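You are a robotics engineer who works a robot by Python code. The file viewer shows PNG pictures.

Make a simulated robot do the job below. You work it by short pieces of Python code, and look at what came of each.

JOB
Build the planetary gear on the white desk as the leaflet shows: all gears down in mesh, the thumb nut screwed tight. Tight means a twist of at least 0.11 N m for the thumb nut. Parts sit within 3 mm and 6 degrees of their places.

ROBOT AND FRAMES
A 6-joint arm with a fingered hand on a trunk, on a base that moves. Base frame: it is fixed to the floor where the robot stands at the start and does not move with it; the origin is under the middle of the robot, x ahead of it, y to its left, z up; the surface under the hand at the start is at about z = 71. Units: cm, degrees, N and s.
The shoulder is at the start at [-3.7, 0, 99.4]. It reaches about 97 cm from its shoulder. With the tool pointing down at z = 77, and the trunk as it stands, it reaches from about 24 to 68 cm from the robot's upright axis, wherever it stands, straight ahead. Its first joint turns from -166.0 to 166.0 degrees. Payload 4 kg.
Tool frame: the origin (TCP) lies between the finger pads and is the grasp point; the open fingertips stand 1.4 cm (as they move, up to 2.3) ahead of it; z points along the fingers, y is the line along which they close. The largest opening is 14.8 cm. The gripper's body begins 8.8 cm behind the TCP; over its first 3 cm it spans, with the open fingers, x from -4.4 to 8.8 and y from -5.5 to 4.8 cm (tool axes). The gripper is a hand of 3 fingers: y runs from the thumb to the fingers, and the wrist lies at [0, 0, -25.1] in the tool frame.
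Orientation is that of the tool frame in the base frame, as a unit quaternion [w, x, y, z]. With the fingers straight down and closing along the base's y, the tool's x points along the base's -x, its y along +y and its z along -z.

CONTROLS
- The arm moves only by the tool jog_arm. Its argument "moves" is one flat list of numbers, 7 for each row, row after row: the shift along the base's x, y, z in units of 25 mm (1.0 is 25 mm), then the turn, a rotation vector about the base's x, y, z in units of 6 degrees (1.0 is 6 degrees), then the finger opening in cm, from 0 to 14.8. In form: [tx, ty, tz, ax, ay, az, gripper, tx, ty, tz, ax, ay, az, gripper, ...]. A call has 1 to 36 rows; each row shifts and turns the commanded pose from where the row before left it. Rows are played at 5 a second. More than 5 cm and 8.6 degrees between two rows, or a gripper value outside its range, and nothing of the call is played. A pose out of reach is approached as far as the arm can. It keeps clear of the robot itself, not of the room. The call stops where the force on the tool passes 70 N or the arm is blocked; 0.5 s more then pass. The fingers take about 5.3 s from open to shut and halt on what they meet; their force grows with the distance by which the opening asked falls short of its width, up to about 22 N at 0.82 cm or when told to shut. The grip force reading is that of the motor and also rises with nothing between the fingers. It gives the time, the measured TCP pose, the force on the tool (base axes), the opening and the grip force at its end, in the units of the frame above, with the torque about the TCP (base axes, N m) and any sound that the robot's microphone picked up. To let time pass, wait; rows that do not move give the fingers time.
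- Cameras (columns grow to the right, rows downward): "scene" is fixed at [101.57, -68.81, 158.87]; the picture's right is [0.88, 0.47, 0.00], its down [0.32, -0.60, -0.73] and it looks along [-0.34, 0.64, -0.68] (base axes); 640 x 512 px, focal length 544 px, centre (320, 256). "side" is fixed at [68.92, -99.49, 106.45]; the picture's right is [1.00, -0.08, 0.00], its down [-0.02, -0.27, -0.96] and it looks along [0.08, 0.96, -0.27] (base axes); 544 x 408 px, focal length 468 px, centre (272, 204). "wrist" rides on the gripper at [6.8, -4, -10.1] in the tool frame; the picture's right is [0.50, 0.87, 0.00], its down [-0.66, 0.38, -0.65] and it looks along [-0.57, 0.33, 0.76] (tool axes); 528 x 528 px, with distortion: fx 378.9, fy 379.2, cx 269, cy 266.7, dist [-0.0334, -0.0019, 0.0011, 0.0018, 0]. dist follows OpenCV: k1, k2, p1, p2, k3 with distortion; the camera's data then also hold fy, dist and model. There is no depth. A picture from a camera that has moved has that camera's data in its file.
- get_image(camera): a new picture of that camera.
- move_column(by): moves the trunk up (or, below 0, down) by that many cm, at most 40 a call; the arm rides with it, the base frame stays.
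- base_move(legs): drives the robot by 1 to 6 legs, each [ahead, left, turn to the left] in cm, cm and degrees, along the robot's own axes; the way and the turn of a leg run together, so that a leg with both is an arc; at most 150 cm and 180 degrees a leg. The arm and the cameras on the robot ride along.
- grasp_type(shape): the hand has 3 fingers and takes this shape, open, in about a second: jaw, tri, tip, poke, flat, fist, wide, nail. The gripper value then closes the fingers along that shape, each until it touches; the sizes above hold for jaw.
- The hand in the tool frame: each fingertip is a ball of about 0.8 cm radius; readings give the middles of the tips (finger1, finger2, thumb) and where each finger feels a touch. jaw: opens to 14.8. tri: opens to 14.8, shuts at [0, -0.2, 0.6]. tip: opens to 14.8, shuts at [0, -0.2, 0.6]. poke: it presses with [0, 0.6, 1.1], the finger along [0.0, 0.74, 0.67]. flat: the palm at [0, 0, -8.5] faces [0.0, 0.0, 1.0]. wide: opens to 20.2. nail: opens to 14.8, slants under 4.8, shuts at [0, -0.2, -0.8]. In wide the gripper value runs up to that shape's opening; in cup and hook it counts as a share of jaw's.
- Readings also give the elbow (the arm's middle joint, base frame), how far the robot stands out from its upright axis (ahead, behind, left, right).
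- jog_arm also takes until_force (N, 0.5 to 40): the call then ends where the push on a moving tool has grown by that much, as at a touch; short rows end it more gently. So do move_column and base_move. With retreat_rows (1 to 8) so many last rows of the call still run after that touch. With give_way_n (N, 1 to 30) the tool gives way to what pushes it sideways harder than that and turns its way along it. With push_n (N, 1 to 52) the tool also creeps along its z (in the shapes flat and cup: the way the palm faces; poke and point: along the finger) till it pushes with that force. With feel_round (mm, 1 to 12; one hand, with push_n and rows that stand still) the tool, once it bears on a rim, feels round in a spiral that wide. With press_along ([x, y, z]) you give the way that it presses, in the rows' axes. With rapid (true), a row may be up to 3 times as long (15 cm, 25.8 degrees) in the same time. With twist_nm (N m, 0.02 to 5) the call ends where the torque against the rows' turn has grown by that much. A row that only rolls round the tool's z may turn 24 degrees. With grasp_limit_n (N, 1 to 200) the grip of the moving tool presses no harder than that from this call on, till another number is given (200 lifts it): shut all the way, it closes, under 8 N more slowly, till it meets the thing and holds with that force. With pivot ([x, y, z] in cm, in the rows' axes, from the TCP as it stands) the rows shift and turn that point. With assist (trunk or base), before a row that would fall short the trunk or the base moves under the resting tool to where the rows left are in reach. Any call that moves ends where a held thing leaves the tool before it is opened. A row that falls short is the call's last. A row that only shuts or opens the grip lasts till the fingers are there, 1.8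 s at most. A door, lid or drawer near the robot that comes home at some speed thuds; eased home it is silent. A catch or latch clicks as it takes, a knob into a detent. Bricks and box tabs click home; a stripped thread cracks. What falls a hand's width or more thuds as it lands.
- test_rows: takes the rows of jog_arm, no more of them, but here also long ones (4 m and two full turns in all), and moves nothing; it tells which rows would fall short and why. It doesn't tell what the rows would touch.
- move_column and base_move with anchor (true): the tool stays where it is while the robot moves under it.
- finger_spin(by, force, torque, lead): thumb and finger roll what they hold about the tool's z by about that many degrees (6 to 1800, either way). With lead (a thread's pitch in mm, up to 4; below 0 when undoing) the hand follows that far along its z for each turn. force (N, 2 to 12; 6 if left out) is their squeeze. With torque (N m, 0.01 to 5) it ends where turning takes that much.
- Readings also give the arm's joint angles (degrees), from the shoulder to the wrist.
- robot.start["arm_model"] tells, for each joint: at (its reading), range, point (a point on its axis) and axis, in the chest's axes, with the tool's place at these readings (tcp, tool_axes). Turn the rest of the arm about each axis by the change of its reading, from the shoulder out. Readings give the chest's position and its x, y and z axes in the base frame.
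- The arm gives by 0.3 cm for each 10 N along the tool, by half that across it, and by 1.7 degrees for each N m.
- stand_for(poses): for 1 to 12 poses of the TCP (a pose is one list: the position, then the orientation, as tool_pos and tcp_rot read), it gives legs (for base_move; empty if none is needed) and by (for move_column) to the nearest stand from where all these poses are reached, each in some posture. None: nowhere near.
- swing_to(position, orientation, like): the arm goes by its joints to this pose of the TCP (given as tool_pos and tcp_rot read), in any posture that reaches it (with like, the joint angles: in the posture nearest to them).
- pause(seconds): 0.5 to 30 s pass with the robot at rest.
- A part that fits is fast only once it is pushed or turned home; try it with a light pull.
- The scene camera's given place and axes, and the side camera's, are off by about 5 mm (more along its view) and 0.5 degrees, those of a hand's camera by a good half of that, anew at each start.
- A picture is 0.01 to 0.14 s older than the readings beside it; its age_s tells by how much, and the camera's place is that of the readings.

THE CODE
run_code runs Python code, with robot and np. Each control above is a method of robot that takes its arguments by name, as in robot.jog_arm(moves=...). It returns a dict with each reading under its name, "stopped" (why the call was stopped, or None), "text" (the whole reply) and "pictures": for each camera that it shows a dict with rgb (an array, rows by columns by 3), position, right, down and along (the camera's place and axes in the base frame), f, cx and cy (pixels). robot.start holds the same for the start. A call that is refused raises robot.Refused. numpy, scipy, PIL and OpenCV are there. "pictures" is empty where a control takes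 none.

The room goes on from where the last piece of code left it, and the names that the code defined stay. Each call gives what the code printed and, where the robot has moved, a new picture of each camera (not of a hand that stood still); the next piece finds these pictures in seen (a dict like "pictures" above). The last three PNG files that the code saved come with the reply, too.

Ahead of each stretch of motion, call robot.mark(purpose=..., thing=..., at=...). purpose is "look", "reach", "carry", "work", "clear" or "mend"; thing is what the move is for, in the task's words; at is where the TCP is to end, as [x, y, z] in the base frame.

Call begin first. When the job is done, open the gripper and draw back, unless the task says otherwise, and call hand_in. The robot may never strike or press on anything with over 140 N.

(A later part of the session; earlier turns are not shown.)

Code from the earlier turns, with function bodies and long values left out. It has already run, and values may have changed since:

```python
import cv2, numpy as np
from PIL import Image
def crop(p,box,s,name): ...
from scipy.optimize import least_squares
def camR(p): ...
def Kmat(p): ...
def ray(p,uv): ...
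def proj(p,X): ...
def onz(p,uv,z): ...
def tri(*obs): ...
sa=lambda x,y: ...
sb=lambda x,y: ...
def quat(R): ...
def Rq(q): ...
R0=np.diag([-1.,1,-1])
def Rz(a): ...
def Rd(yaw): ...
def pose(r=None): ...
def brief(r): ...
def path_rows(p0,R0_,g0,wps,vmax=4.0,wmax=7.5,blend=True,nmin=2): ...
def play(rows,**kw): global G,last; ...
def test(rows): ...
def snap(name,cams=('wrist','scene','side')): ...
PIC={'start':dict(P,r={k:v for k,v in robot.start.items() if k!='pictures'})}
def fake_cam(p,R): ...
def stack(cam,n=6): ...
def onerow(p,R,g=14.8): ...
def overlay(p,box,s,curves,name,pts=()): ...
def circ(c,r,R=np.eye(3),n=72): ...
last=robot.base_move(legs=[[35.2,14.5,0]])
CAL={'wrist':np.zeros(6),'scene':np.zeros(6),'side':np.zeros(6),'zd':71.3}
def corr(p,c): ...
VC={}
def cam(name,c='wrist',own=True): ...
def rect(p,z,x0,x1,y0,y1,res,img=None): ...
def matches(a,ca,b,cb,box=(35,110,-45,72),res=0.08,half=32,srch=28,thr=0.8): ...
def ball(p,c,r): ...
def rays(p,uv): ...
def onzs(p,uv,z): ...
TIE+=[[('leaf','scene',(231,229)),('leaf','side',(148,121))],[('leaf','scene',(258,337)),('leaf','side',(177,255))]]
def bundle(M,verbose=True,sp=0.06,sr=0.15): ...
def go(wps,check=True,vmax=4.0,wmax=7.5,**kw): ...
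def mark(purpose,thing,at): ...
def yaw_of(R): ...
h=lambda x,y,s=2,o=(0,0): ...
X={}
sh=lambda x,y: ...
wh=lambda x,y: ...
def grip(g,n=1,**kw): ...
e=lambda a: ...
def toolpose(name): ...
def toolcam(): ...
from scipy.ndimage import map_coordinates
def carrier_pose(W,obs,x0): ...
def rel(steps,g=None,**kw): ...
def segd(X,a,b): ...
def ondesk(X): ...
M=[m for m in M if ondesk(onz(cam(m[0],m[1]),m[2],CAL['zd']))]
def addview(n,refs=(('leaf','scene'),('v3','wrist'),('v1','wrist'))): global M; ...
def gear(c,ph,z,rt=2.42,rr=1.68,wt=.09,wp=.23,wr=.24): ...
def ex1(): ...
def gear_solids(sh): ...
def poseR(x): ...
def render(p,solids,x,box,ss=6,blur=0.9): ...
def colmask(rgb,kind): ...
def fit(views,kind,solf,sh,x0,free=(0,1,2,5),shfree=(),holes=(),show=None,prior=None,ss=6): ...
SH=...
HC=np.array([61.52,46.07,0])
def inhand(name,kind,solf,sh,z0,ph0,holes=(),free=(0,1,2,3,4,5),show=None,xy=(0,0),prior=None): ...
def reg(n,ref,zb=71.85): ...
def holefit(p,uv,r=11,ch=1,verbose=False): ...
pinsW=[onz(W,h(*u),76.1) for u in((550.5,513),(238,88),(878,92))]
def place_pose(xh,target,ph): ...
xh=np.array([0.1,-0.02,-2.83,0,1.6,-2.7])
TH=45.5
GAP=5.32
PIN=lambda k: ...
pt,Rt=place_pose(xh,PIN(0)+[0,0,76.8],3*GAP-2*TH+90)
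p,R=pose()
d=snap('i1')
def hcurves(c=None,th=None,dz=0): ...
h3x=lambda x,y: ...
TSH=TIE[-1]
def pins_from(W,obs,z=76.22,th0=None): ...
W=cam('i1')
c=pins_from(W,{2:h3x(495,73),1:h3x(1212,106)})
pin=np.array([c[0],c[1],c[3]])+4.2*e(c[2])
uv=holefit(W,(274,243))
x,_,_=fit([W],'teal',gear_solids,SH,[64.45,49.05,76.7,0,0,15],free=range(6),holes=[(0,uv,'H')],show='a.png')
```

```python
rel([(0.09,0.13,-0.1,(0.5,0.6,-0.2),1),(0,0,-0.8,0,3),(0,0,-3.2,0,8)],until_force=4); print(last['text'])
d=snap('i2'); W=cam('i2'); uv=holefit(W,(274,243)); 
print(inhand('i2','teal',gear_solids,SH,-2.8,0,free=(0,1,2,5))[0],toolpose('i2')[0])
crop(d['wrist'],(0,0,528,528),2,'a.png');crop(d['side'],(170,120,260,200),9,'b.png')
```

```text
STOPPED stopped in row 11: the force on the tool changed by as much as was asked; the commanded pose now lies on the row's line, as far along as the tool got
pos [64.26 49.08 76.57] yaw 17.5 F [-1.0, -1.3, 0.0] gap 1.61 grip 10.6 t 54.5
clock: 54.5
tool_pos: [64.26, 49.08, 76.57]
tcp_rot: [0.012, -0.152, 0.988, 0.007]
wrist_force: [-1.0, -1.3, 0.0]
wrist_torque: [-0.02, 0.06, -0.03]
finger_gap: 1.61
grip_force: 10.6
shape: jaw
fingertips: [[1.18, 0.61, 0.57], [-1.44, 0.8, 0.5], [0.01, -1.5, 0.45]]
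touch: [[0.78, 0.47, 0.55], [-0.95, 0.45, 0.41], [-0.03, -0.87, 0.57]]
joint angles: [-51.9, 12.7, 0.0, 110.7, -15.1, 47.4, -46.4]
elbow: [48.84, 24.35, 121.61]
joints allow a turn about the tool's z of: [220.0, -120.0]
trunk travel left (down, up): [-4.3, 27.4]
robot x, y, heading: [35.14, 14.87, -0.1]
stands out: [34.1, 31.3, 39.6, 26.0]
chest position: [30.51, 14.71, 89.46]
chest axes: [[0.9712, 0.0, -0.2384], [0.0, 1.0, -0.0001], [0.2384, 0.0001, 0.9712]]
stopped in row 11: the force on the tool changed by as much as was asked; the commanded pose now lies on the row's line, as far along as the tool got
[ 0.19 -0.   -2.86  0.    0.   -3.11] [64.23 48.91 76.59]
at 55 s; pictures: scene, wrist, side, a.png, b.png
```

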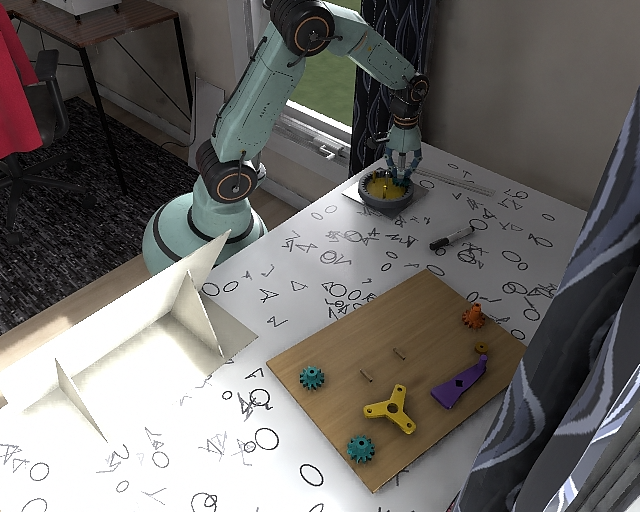

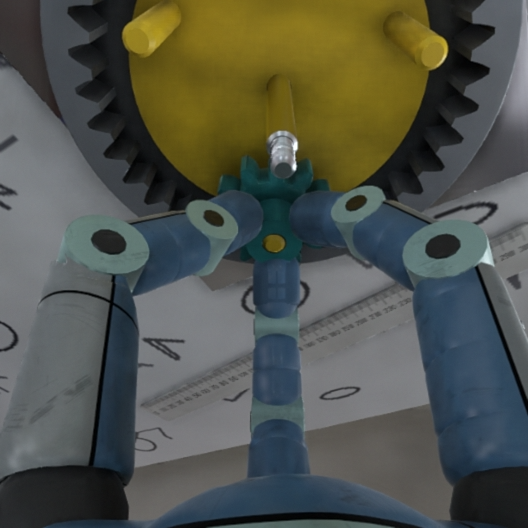

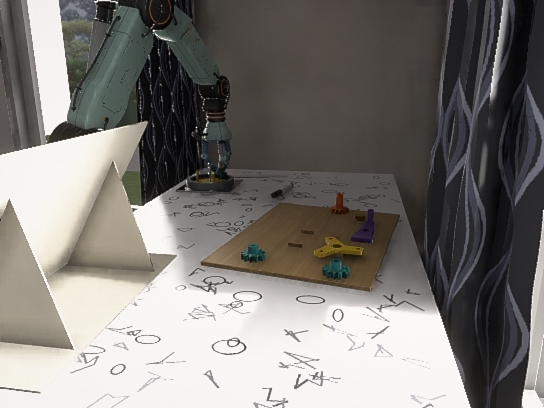

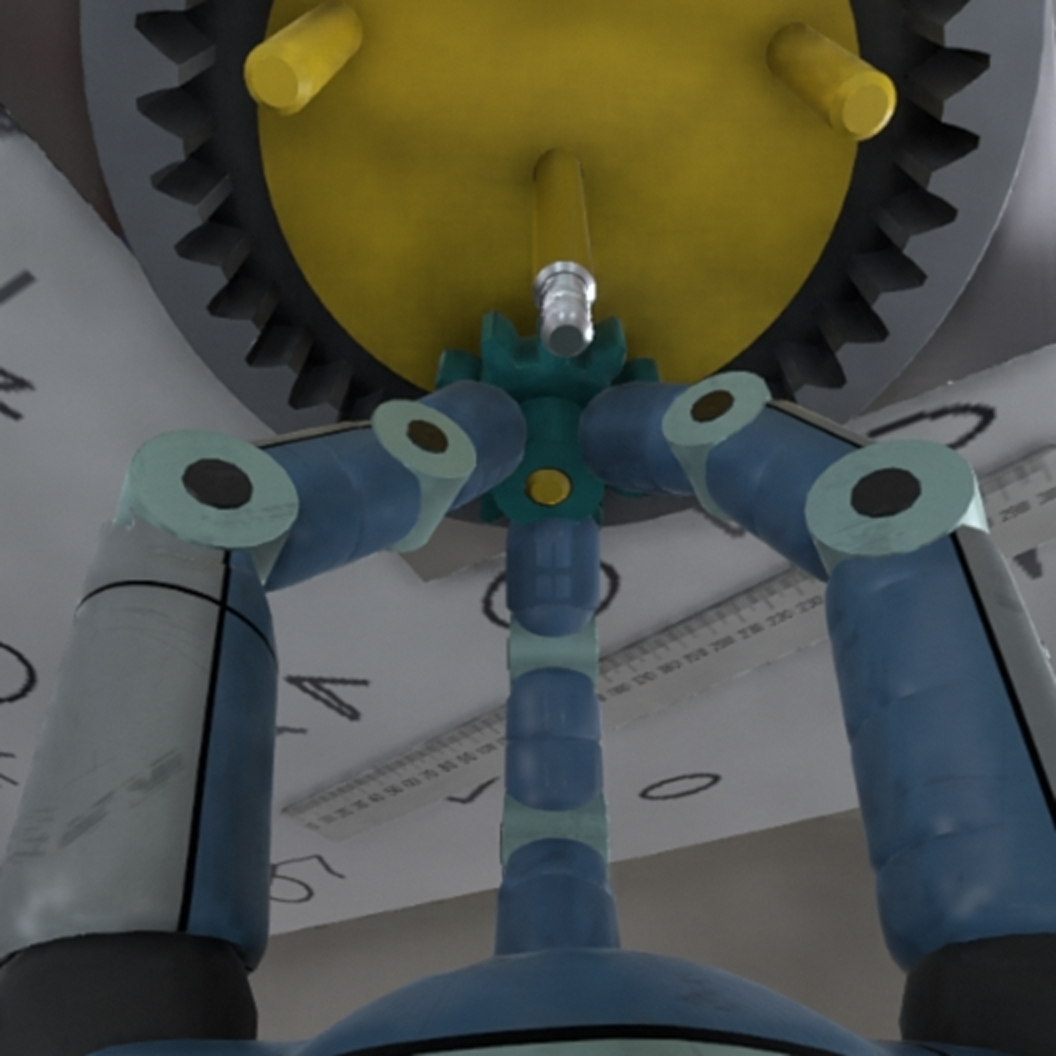

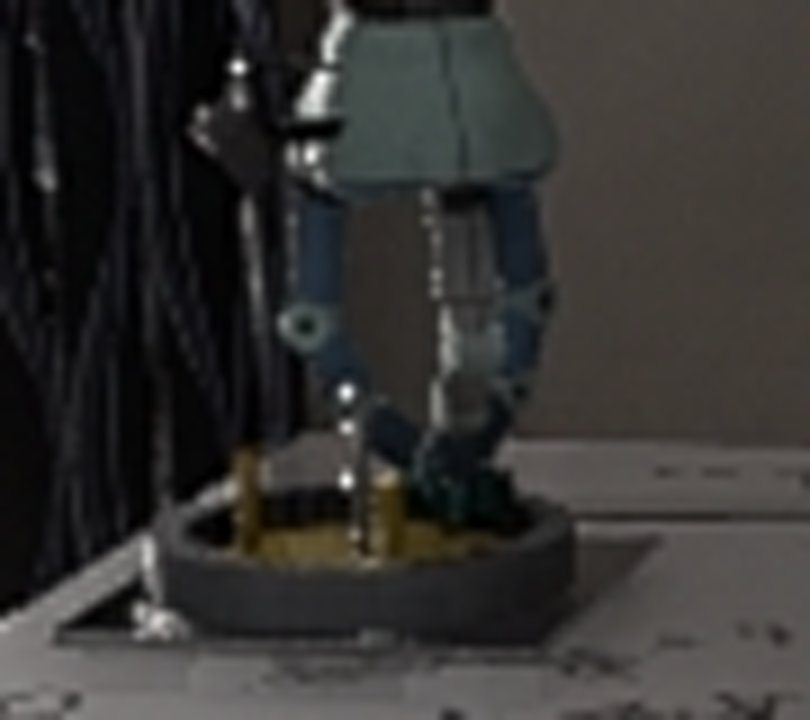

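```python
addview('i2'); TSH.append(('i2','wrist',h(567,339))); bundle(M,False)
def ringfit(W,z=73.87,c0=None,show=None,ign=None):
    """centre and gap phase of the ring from its top face"""
    g=cv2.GaussianBlur(cv2.cvtColor(W['rgb'],cv2.COLOR_RGB2GRAY).astype(np.float32),(0,0),0.7)
    ig=colmask(W['rgb'],'teal')[1]*0>0
    f=W['rgb'].astype(np.float32); sat=(f.max(2)-f.min(2))/(f.max(2)+25); ig=cv2.dilate(((sat>0.25)|(f[...,1]>115)).astype(np.uint8),np.ones((9,9)))>0
    c=np.array(HC if c0 is None else c0,float); A=[];B=[]
    for k in range(36):
        a=GAP+10*k+np.linspace(-5,5,41)[:-1]+.125
        P=np.array([[c+r*e(t)+[0,0,z] for t in a] for r in(6.3,6.4,6.5)]).reshape(-1,3); uv=proj(W,P)
        if uv.min()<2 or uv.max()>525 or ig[uv[:,1].astype(int),uv[:,0].astype(int)].any(): continue
        v=map_coordinates(g,[uv[:,1],uv[:,0]],order=1).reshape(3,-1); top=np.percentile(v,85)
        dk=np.clip((top*0.85-v)/(top*0.25),0,1).sum(0)
        if dk.sum()<15 or dk.sum()>75: continue
        A.append(GAP+10*k);B.append((dk*a).sum()/dk.sum()-GAP-10*k)
    A=np.array(A);B=np.array(B); J=np.c_[np.ones(len(A)),-np.sin(np.radians(A))*57.3/6.4,np.cos(np.radians(A))*57.3/6.4]
    s=least_squares(lambda x:J@x-B,np.zeros(3),loss='cauchy',f_scale=0.15)
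    return GAP+s.x[0],c[:2]+s.x[1:],len(A),np.abs(s.fun).mean()
for n in('h4','i1','i2'): print(n,ringfit(cam(n)))
W=cam('i2'); c=pins_from(W,{0:h(547.5,488),2:h(272,78),1:h(866,107)}); print(c,onz(W,h(547.5,488),76.25))
ig=np.zeros((528,528),bool); ig[120:182,262:302]=True; ig[230:256,258:290]=True
x,_,_=fit([dict(W,ignore=ig)],'teal',gear_solids,SH,[64.45,49.05,73.7,0,0,15],free=range(6),holes=[(0,h(547.5,487),'H')],show='a.png'); print(x)
im=rect(cam('h4'),73.87,58,70,42.5,54.5,0.012); im=np.clip(im*2.0,0,255).astype(np.uint8)
gg=gear(PIN(0),14.9,73.87,rt=2.35,rr=1.66,wt=.09,wp=.23,wr=.25); cv2.polylines(im,[np.round(np.c_[(gg[:,0]-58)/.012,(54.5-gg[:,1])/.012]).astype(np.int32)],False,(255,0,0),1)
Image.fromarray(im).save('b.png')
```

```text
{'wrist': array([ 0.06, -0.2 ,  0.06, -0.26, -0.02, -0.2 ]), 'scene': array([-0.48, -0.34, -0.37, -0.31, -0.02, -0.03]), 'side': array([ 0.17, -0.06, -0.26,  0.19,  0.48, -0.24]), 'zd': np.float64(70.84800060510553)}
sd [0.06 0.07 0.07 0.04 0.05 0.19 0.06 0.09 0.04 0.21 0.16 0.2  0.05 0.08 0.1  0.19 0.17 0.24 0.15]
h4 (np.float64(5.332333112503984), array([61.43, 46.03]), 12, np.float64(0.026621641177843613))
i1 (np.float64(5.078183902532985), array([61.39, 45.98]), 13, np.float64(0.02684590821797778))
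i2 (np.float64(5.275464449265512), array([61.44, 45.96]), 12, np.float64(0.021877612076475938))
[61.47 46.   45.24 76.27] [64.4  48.99 76.25]
[64.45 49.01 73.77  0.48 -1.03 14.6 ]
at 55 s; pictures: a.png, b.png
```

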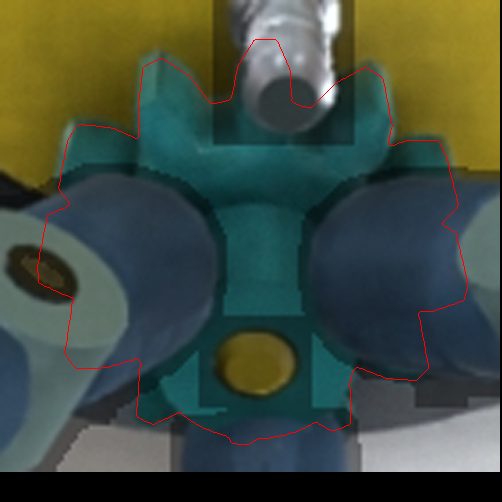

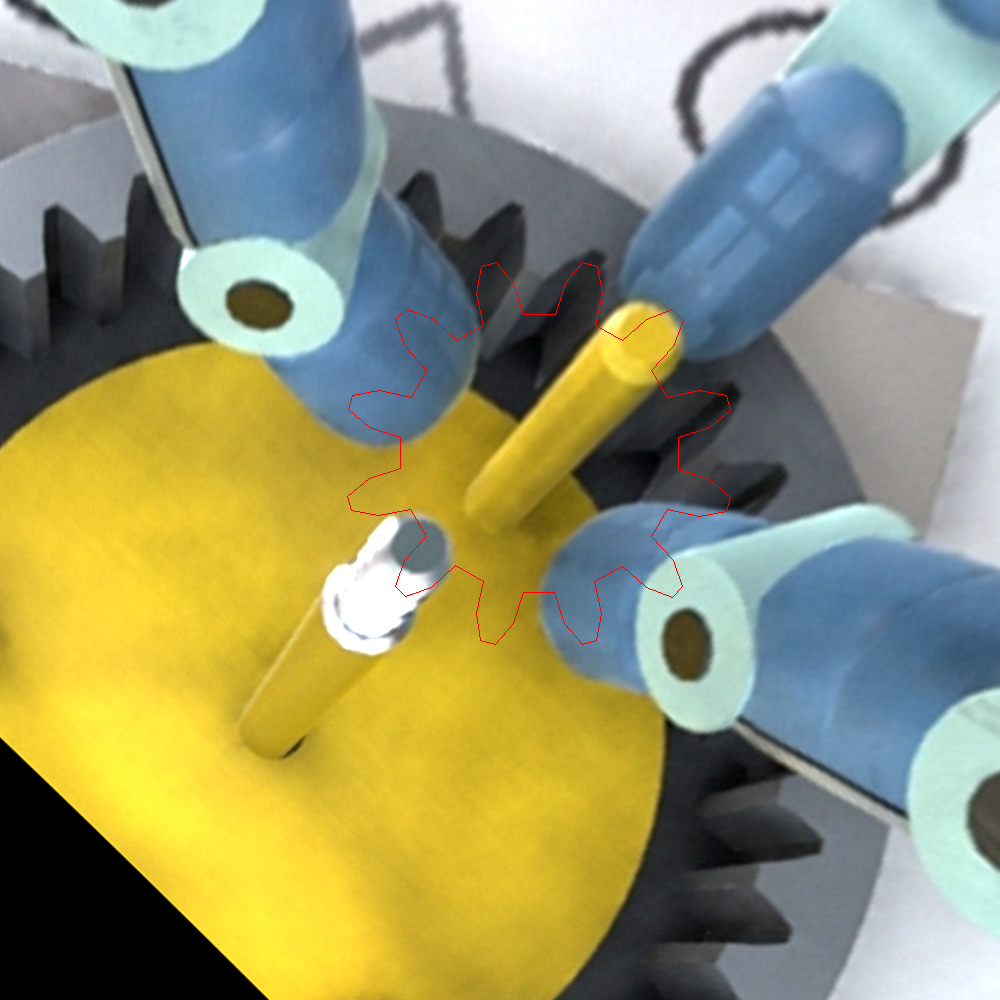

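```python
p,R=pose()
mark('work','planet gear',p+[0,0,-1.15])
rel([(-0.06,-0.06,0,0.6,1),(0,0,0,1.5,1),(0,0,0,-3,2),(0,0,0,1.5,1),(0,0,0,0,3)],push_n=3,press_along=[0,0,-1]); print(last['text'])
d=snap('i3')
crop(d['wrist'],(0,0,528,528),2,'a.png');crop(d['side'],(170,120,260,200),9,'b.png')
```

```text
pos [64.31 49.1  75.87] yaw 18.1 F [-0.45, -0.05, -0.22] gap 1.61 grip 10.4 t 56.5
clock: 56.5
tool_pos: [64.31, 49.1, 75.87]
tcp_rot: [0.011, -0.157, 0.988, 0.007]
wrist_force: [-0.2, 0.6, -0.3]
mean force: [-0.45, -0.05, -0.22]
wrist_torque: [0.0, 0.0, 0.0]
finger_gap: 1.61
grip_force: 10.4
shape: jaw
fingertips: [[1.18, 0.61, 0.57], [-1.44, 0.8, 0.5], [0.01, -1.5, 0.45]]
touch: [[0.73, 0.52, 0.58], [-0.93, 0.5, 0.48], [-0.1, -0.89, 0.46]]
joint angles: [-51.7, 13.3, 0.0, 111.0, -15.2, 46.5, -46.8]
elbow: [49.37, 24.65, 121.49]
joints allow a turn about the tool's z of: [220.0, -120.0]
trunk travel left (down, up): [-4.3, 27.4]
robot x, y, heading: [35.13, 14.87, -0.1]
stands out: [34.1, 31.3, 39.6, 26.0]
chest position: [30.51, 14.7, 89.46]
chest axes: [[0.9712, 0.0, -0.2384], [0.0, 1.0, 0.0], [0.2384, 0.0, 0.9712]]
at 56 s; pictures: scene, wrist, side, a.png, b.png
```

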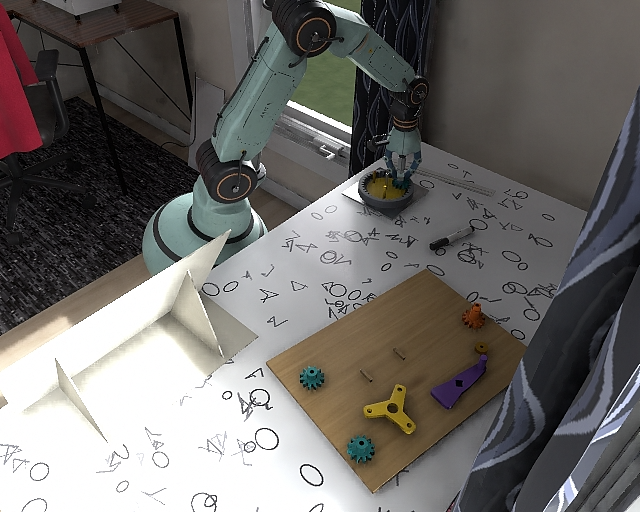

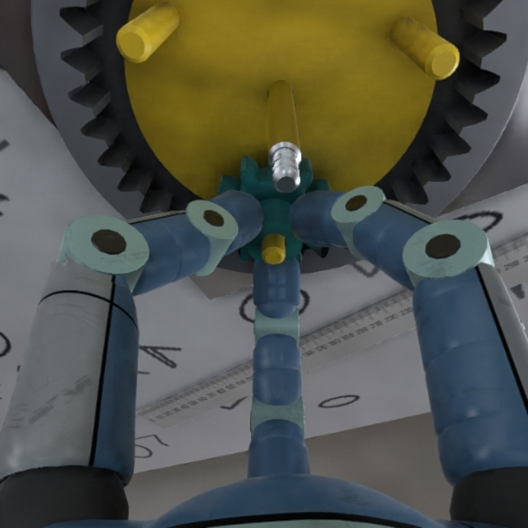

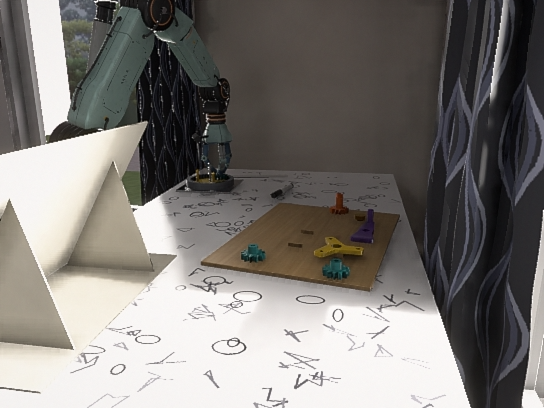

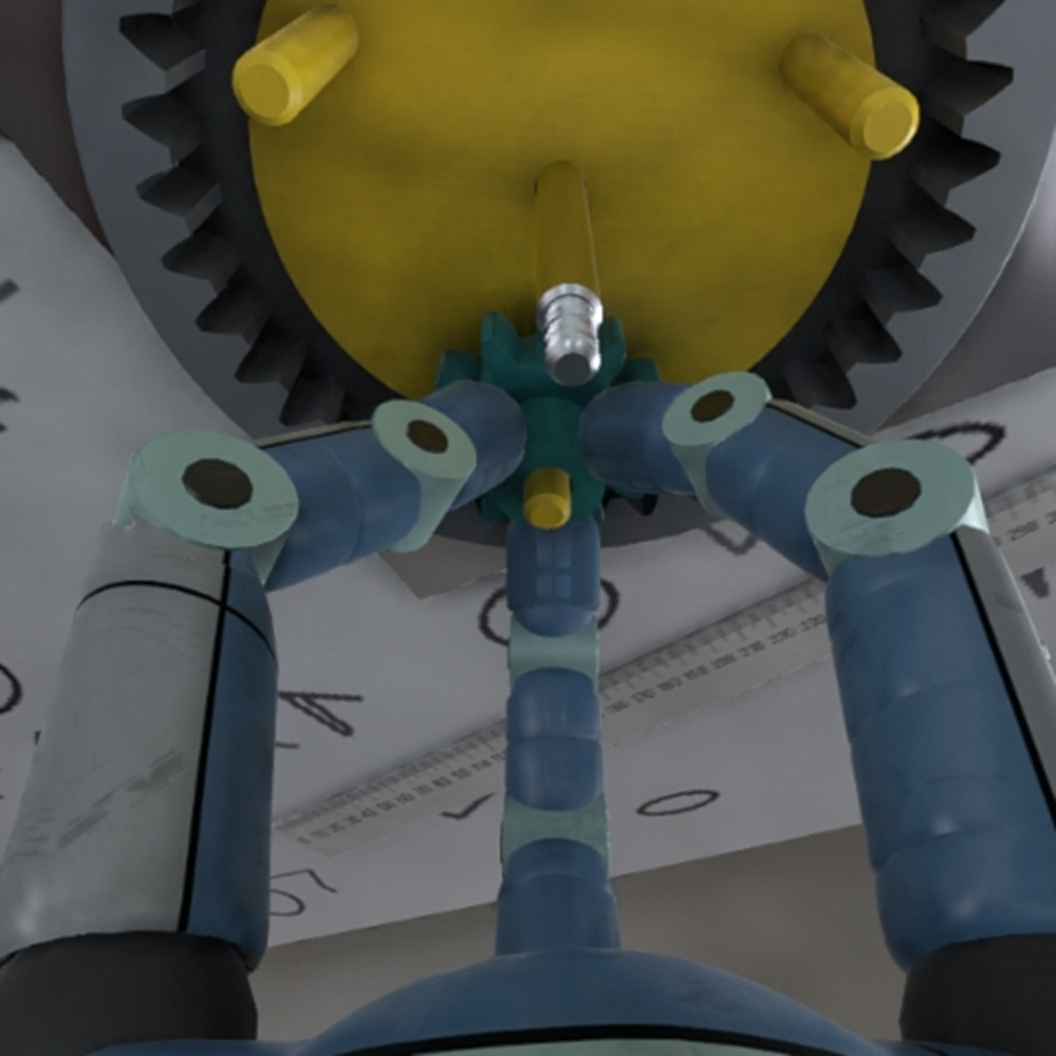

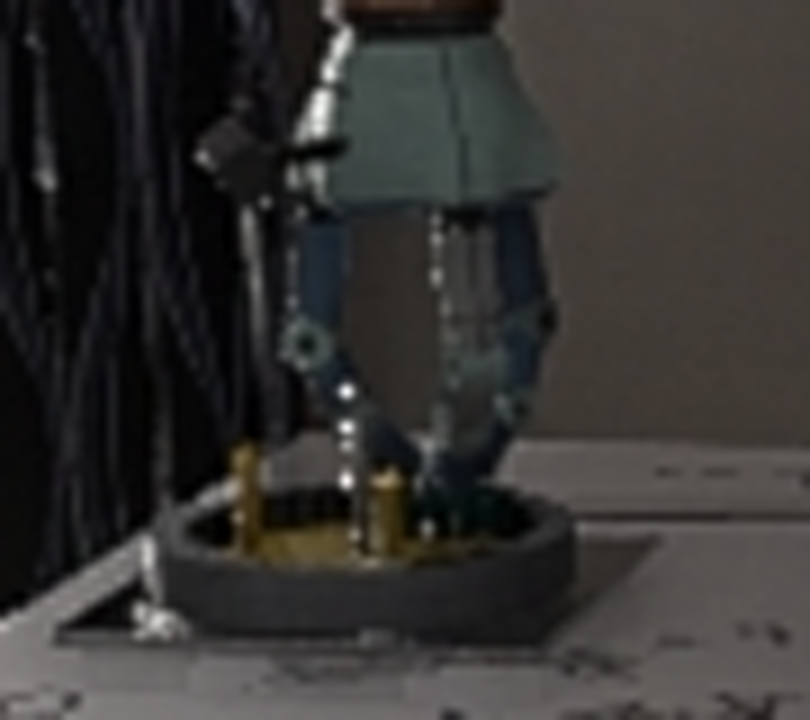

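```python
mark('carry','planet gear',pose()[0]+[0,0,-0.45])
rel([(0,0,-0.5,0,2)],until_force=3)
snap('i4')
p,R=pose()
mark('clear','planet gear',p+[0,0,6])
grip(3.0); snap('i5')
x=X['pl1x']; mark('reach','planet gear',(x[0],x[1],74.85))
go([(p+[0,0,6.5],R,3.6),([x[0],x[1],81.5],Rd(x[5]),3.6),([x[0],x[1],77.3],Rd(x[5]),3.6)])
d=snap('p1a')
crop(PIC['i5']['wrist'],(0,0,528,528),2,'a.png');crop(d['wrist'],(0,0,528,528),2,'b.png')
uv=holefit(d['wrist'],proj(cam('p1a'),[x[0],x[1],74.38])[0],10,verbose=True)
print(inhand('p1a','teal',gear_solids,SH,-5.3,0,[(0,uv,'H')],free=(0,1,2,5),show='c.png')[0])
```

```text
STOPPED stopped in row 2: the force on the tool changed by as much as was asked; the commanded pose now lies on the row's line, as far along as the tool got
pos [64.22 49.08 75.62] yaw 18.1 F [-0.6, 0.0, 1.2] gap 1.67 grip 12.4 t 57.6
21 rows; pos [ 72.19 -16.63  77.18] err [-0.08 -0.09 -0.12] rot err [-0.14  0.22  0.17] F [0.5, 0.5, -0.1] gap 3.59 grip 0.0
hole [274.76 203.79] [17.98 20.84]
[ 0.01 -0.03 -5.22  0.    0.    1.16]
at 63 s; pictures: scene, wrist, side, a.png, b.png, c.png
```

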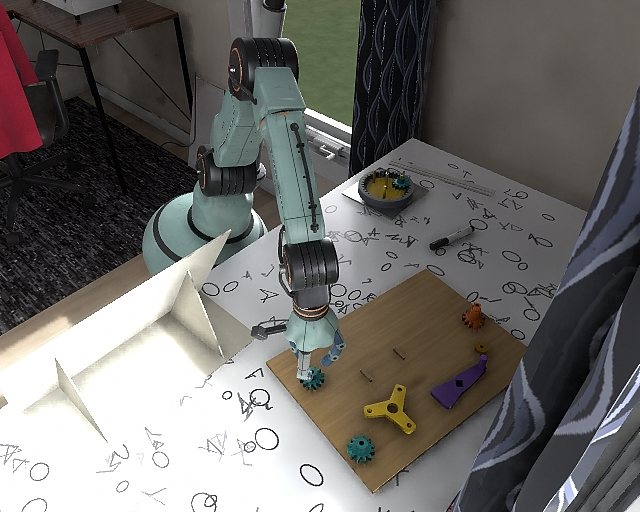

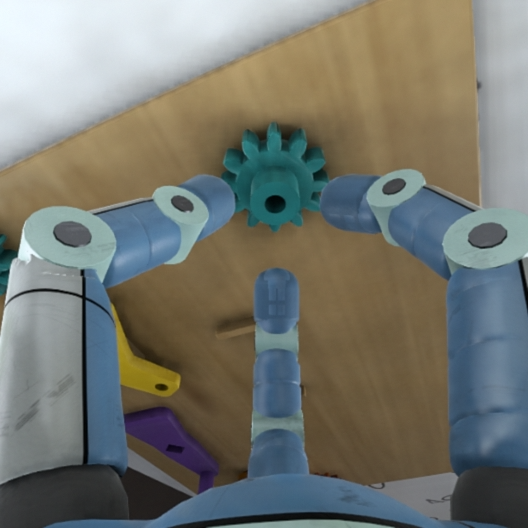

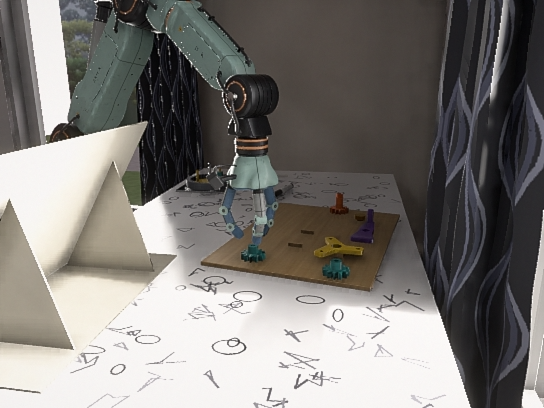

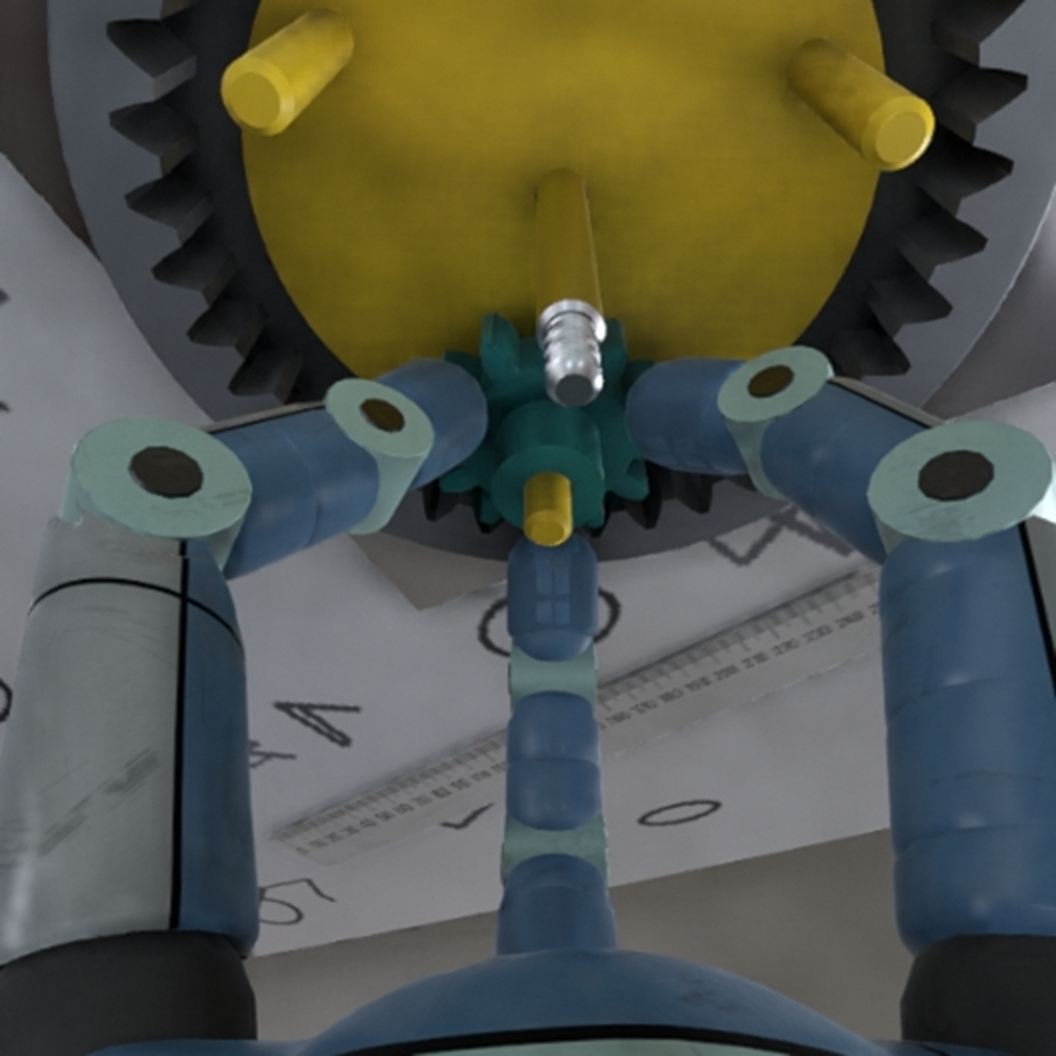

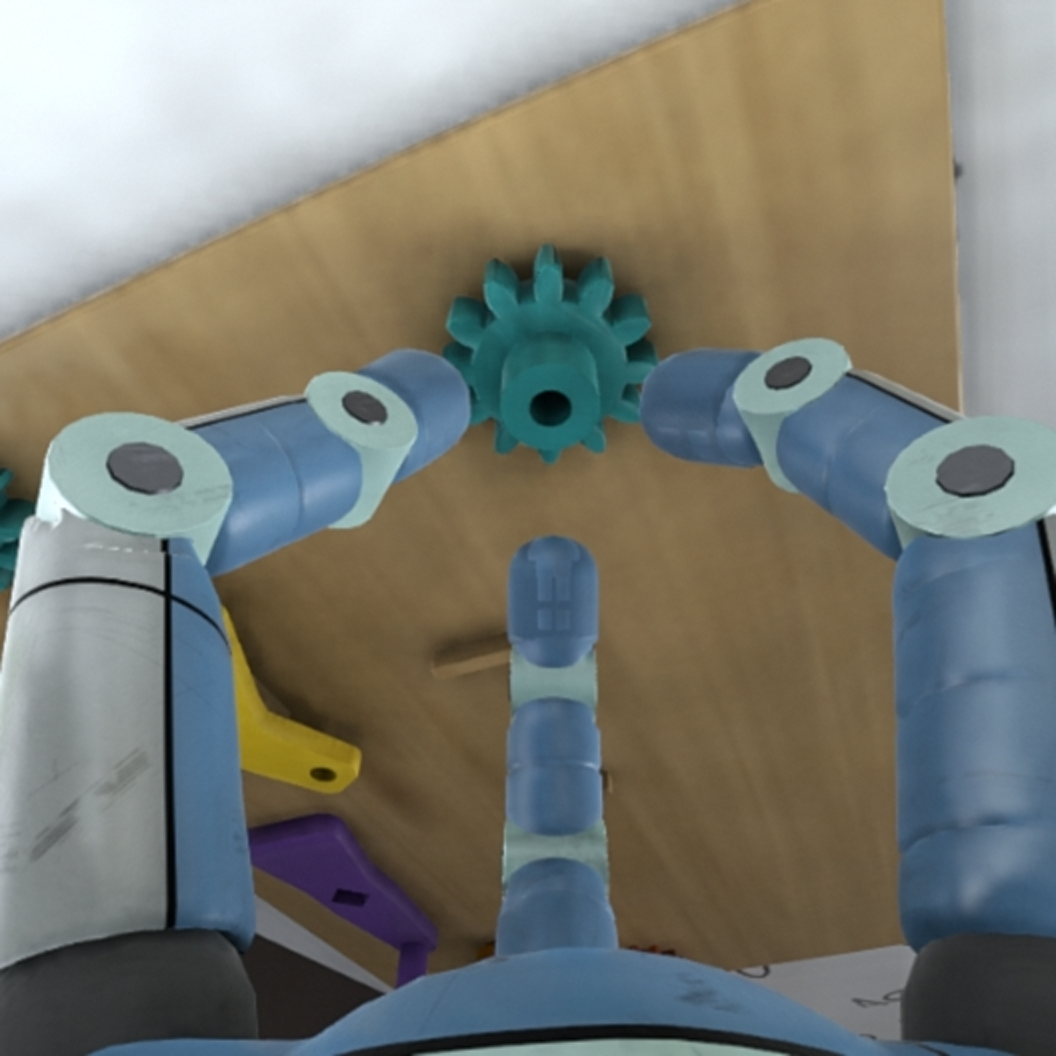

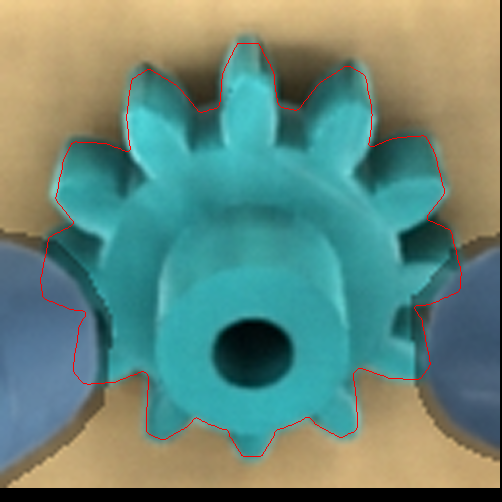

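```python
rel([(-0.02,0,-1.8,0.5,2),(0,0,-0.6,0,2)])
r=grip(0,2); print(r['finger_gap'],r['grip_force'],r['fingertips'],r.get('touch'))
if r['finger_gap']<2.2 and r['finger_gap']>1.2:
    mark('carry','planet gear',(*PIN(1)[:2],75.55))
    rel([(0,0,0.6,0,1),(0,0,3,0,2)])
d=snap('p1b'); uv=holefit(d['wrist'],(273.5,243),verbose=True)
xh=inhand('p1b','teal',gear_solids,SH,-2.8,0,[(0,uv,'H')],show='a.png')[0]; print(xh)
addview('i5'); TSH.append(('i5','wrist',h(574.5,386.5))); bundle(M,False)
W=cam('i5'); print(ringfit(W,73.75),pins_from(W,{0:h(548,528),2:h(251,100),1:h(901,136)}),pins_from(W,{2:h(251,100),1:h(901,136)}),tri(*[(cam(a,c),u) for a,c,u in TSH]))
```

```text
pos [ 72.5  -16.49  74.74] yaw 12.6 F [0.3, 0.1, 0.2] gap 3.59 grip 0.1 t 64.3
1.54 14.9 [[1.23, 0.78, 0.48], [-1.32, 0.81, 0.44], [0.02, -1.3, 0.52]] [[0.87, 0.59, 0.49], [-0.88, 0.61, 0.54], [0.0, -0.88, 0.52]]
pos [ 72.19 -16.63  78.37] yaw 12.6 F [-1.0, -0.3, -0.2] gap 1.54 grip 15.1 t 67.0
hole [282.52 243.33] [19.02 23.8 ]
[-0.02  0.27 -2.81  0.14  0.68 -0.39]
{'wrist': array([ 0.07, -0.21,  0.06, -0.26, -0.02, -0.25]), 'scene': array([-0.48, -0.35, -0.36, -0.37, -0.04, -0.08]), 'side': array([ 0.17, -0.06, -0.26,  0.16,  0.46, -0.28]), 'zd': np.float64(70.88265127099157)}
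sd [0.06 0.07 0.07 0.04 0.05 0.19 0.06 0.09 0.04 0.21 0.16 0.2  0.05 0.08 0.1  0.19 0.17 0.24 0.15]
(np.float64(5.2642290330995065), array([61.46, 46.03]), 12, np.float64(0.03434110857521241)) [61.49 46.06 45.32 76.24] [61.49 46.06 45.29 76.29] (array([61.49, 46.1 , 78.51]), [array([-0.1,  0.2]), array([0.2, 0.1]), array([-0.2,  0. ]), array([ 0.1, -0. ]), array([-0.2, -0.1]), array([0. , 0.1]), array([-0.4, -0.3])])
at 67 s; pictures: scene, wrist, side, a.png
```

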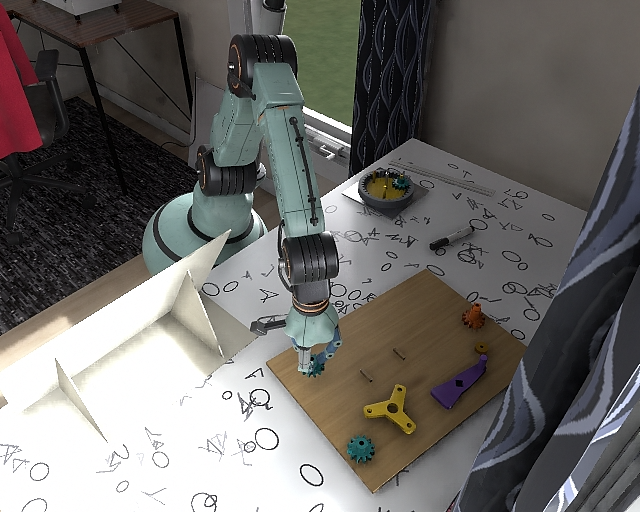

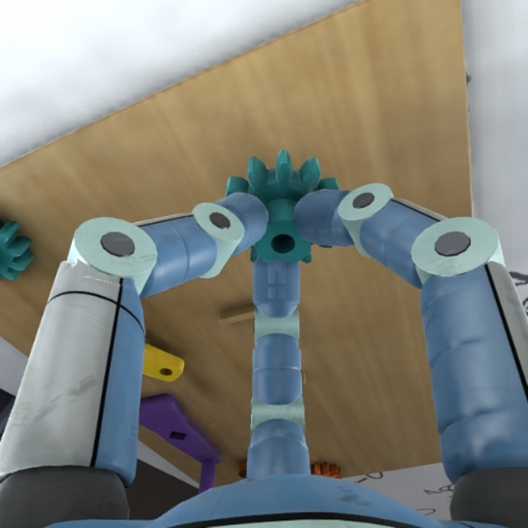

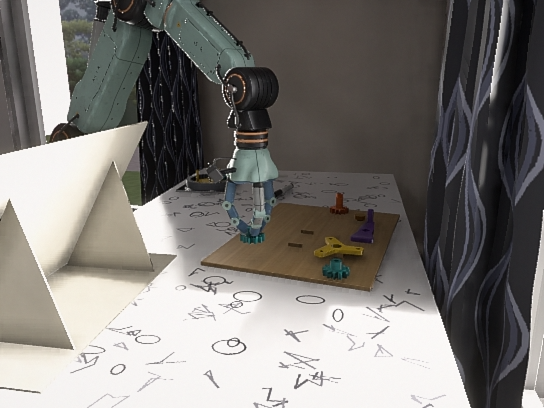

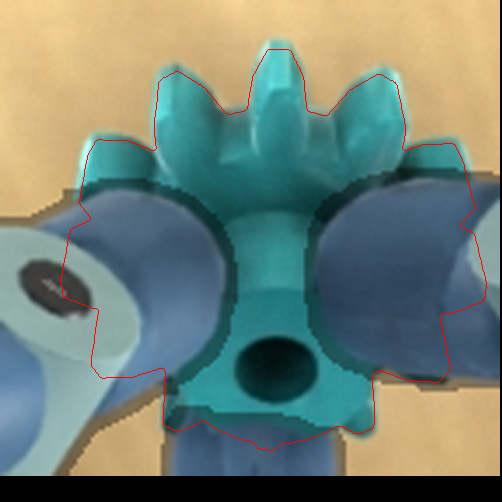

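```python
HC=np.array([61.49,46.06,0]);TH=45.3;GAP=5.27
xh[3:5]*=0.5
pt,Rt=place_pose(xh,PIN(1)+[0,0,76.9],3*GAP-2*TH+90); print(pt,yaw_of(Rt))
p,R=pose()
go([(p+[-1,3,3.5],R,0),(pt+[0.2,-0.8,3],Rt,0),(pt,Rt,0)])
d=snap('j1'); print(holefit(d['wrist'],(282.5,243)))
def register(n,refs=(('leaf','scene'),('v3','wrist'),('v1','wrist'),('h1','wrist'),('i1','wrist'))):
    m=[]
    for b,cb in refs: m+=matches(n,'wrist',b,cb,srch=10)
    if len(m)<3: print('few matches',len(m)); return
    Pw=np.array([onz(cam(q[3],q[4]),q[5],CAL['zd']) for q in m]); uv=np.array([q[2] for q in m])
    def f(x):
        VC[n]=x; er=(proj(cam(n),Pw)-uv)/.5; nn=np.linalg.norm(er,axis=1)
        return np.r_[(er*np.sqrt(np.log1p(nn*nn)/(nn*nn+1e-12))[:,None]).ravel(),x/([.15]*3+[.07]*3)]
    s=least_squares(f,np.zeros(6),x_scale=.1); f(s.x); print('reg',n,len(m),s.x,np.median(np.linalg.norm(proj(cam(n),Pw)-uv,axis=1)).round(2))
register('j1')
def hcurves(c=None,th=None,dz=0):
    c=HC if c is None else c; th=TH if th is None else th
    return [circ(c+[0,0,72.63+dz],5.2),circ(c+[0,0,73.8+dz],7.38),circ(c+[0,0,78.5+dz],.19)]+[circ(c+4.2*e(th+120*k)+[0,0,76.26+dz],.27) for k in range(3)]
overlay(cam('j1'),(0,0,528,400),3,hcurves(),'a.png'); print(ringfit(cam('j1'),73.75))
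```

```text
[57.5  46.87 79.71] 15.60407188095493
19 rows; pos [57.51 47.04 79.89] err [0.01 0.17 0.18] rot err [0.02 0.01 0.27] F [0.0, 0.6, -0.6] gap 1.54 grip 14.9
[282.87 243.13]
few matches 0
(np.float64(5.275157569563671), array([61.39, 46.05]), 15, np.float64(0.06772302603706375))
at 71 s; pictures: scene, wrist, side, a.png
```

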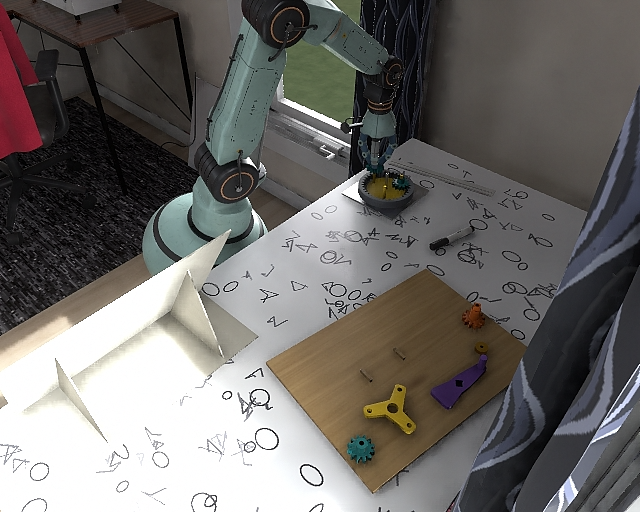

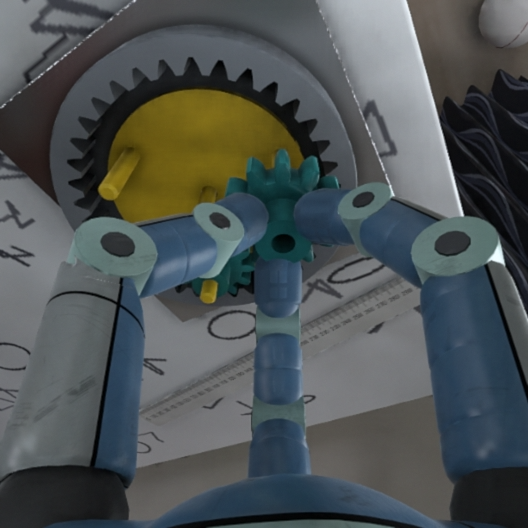

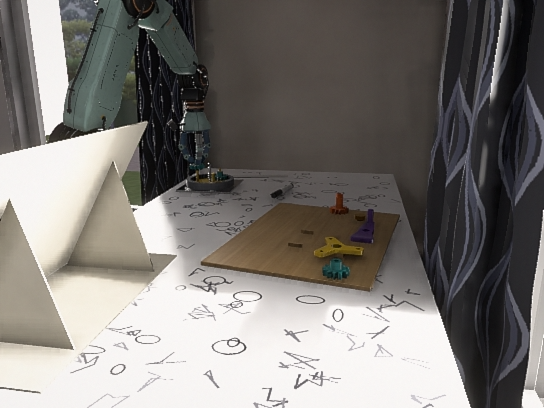

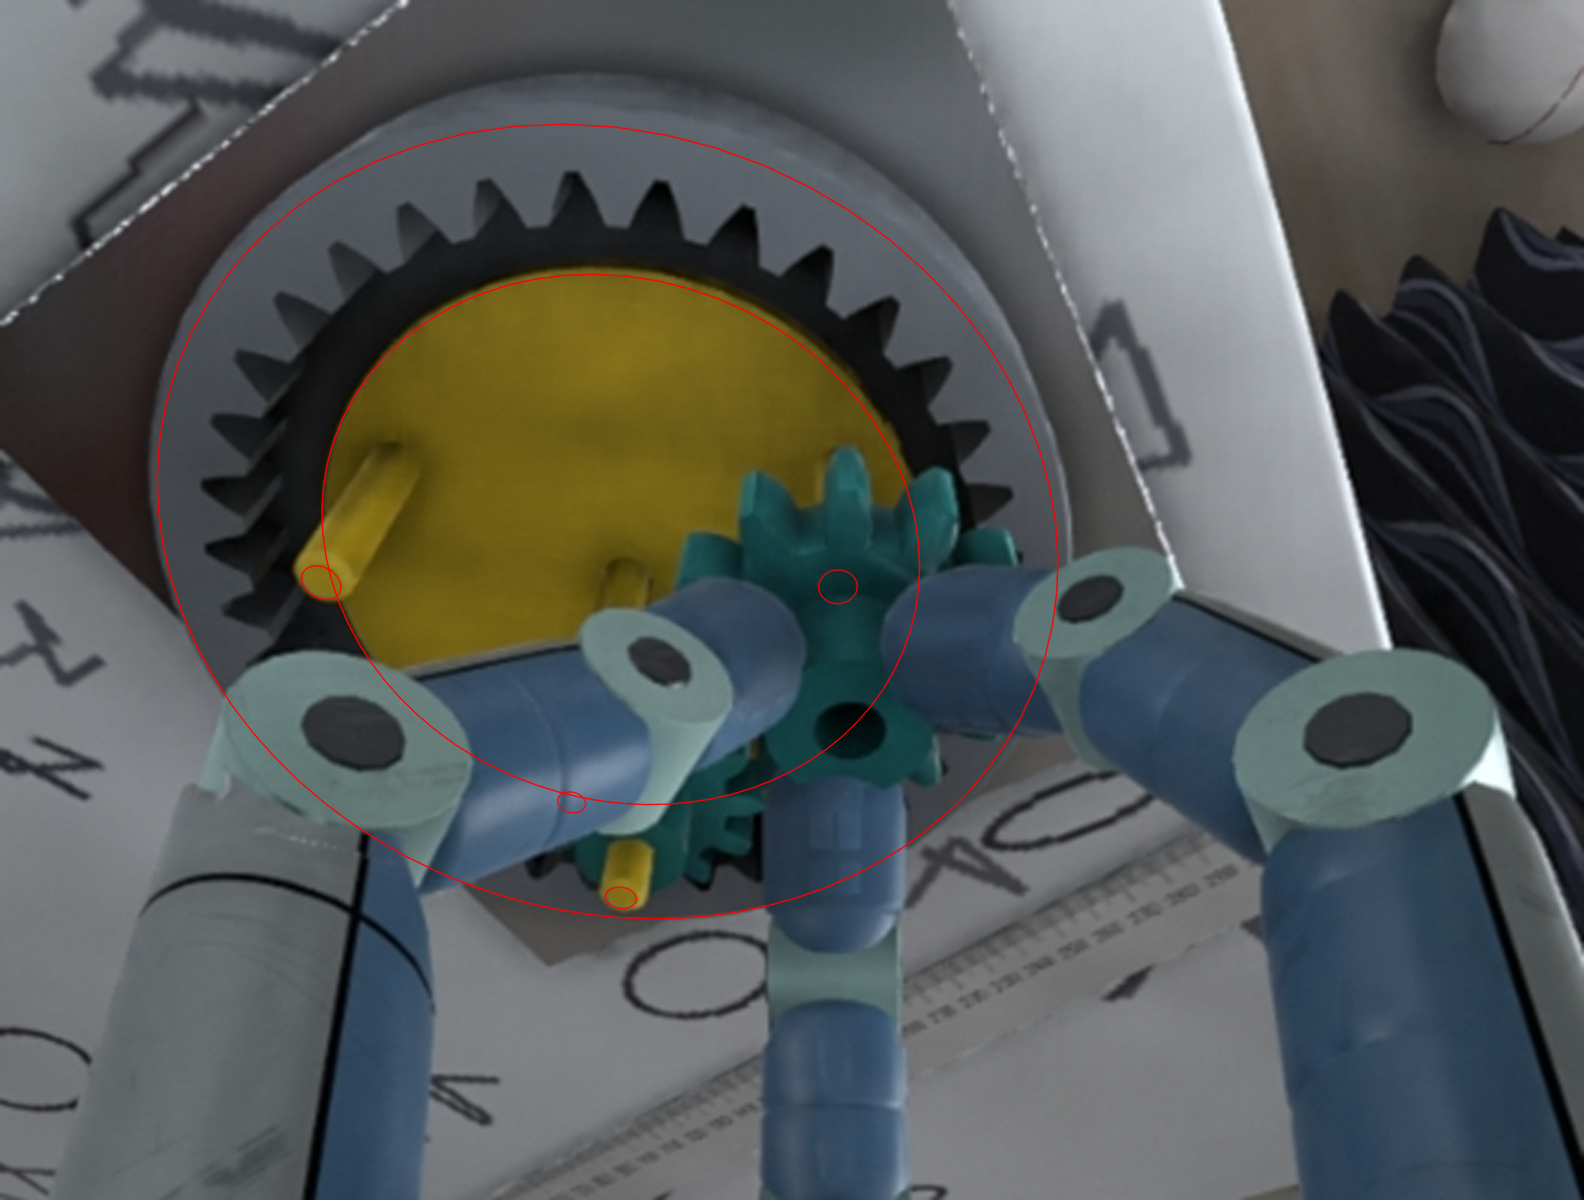

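```python
W=cam('j1'); c=pins_from(W,{2:h3x(319,578),0:h3x(622.5,896)}); pin=np.array([c[0],c[1],c[3]])+4.2*e(c[2]+120); print(c,pin)
uv=holefit(W,(282.5,243))
p,R=toolpose('j1'); print(p,yaw_of(R),p+R@R0@xh[:3])
x,_,_=fit([W],'teal',gear_solids,SH,[57.4,47.1,77,0,0,15],free=range(6),holes=[(0,uv,'H')],show='a.png'); print(x)
cv=hcurves(np.array([c[0],c[1],0]),c[2],c[3]-76.26)+[circ([*pin[:2],72.63],0.4)]
a=overlay(W,(85,135,155,205),8,cv,None);b=overlay(W,(175,255,245,325),8,cv,None);c_=overlay(W,(245,130,315,200),8,cv,None)
Image.fromarray(np.hstack([a,b,c_])).save('b.png')
```

```text
[61.43 46.01 45.63 76.26] [57.36 47.05 76.26]
[57.45 46.93 79.93] 15.867676359976418 [57.37 47.19 77.12]
[57.26 47.05 77.4   0.59 -0.79 16.39]
at 71 s; pictures: a.png, b.png
```

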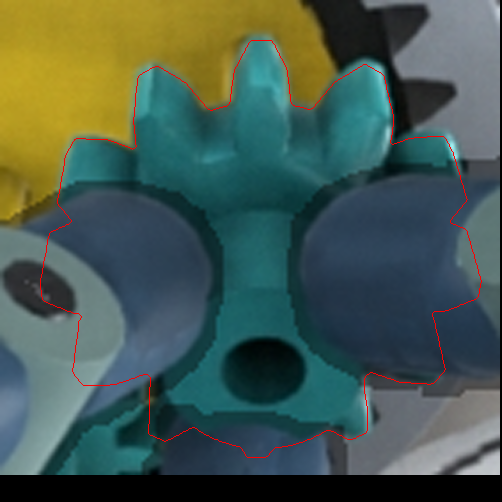

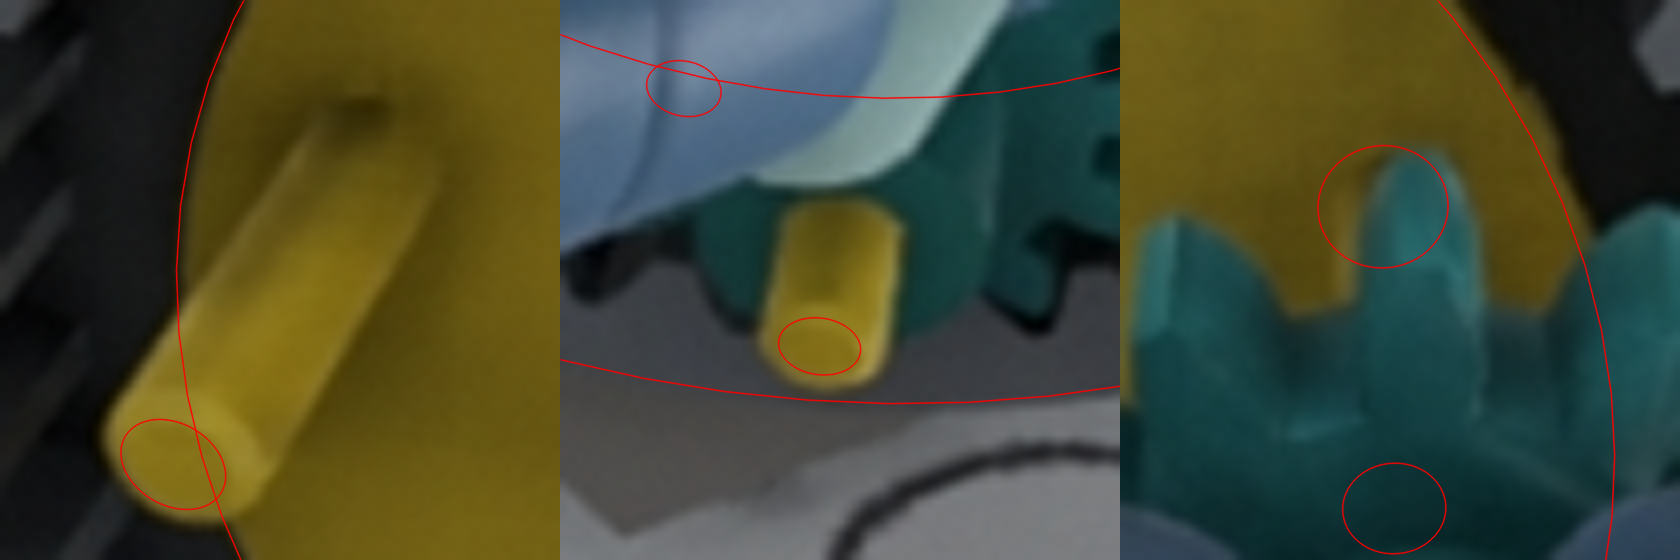

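```python
rel([(0,-0.13,-0.4,-0.7,1),(0,0,-0.9,0,3),(0,0,-3.2,0,8)],until_force=4)
d=snap('j2'); print(toolpose('j2')[0])
crop(d['wrist'],(0,0,528,528),2,'a.png')
```

```text
STOPPED stopped in row 12: the force on the tool changed by as much as was asked; the commanded pose now lies on the row's line, as far along as the tool got
pos [57.7  46.72 75.43] yaw 15.1 F [-0.5, -0.2, 2.2] gap 1.55 grip 14.8 t 74.4
[57.63 46.71 75.55]
at 74 s; pictures: scene, wrist, side, a.png
```

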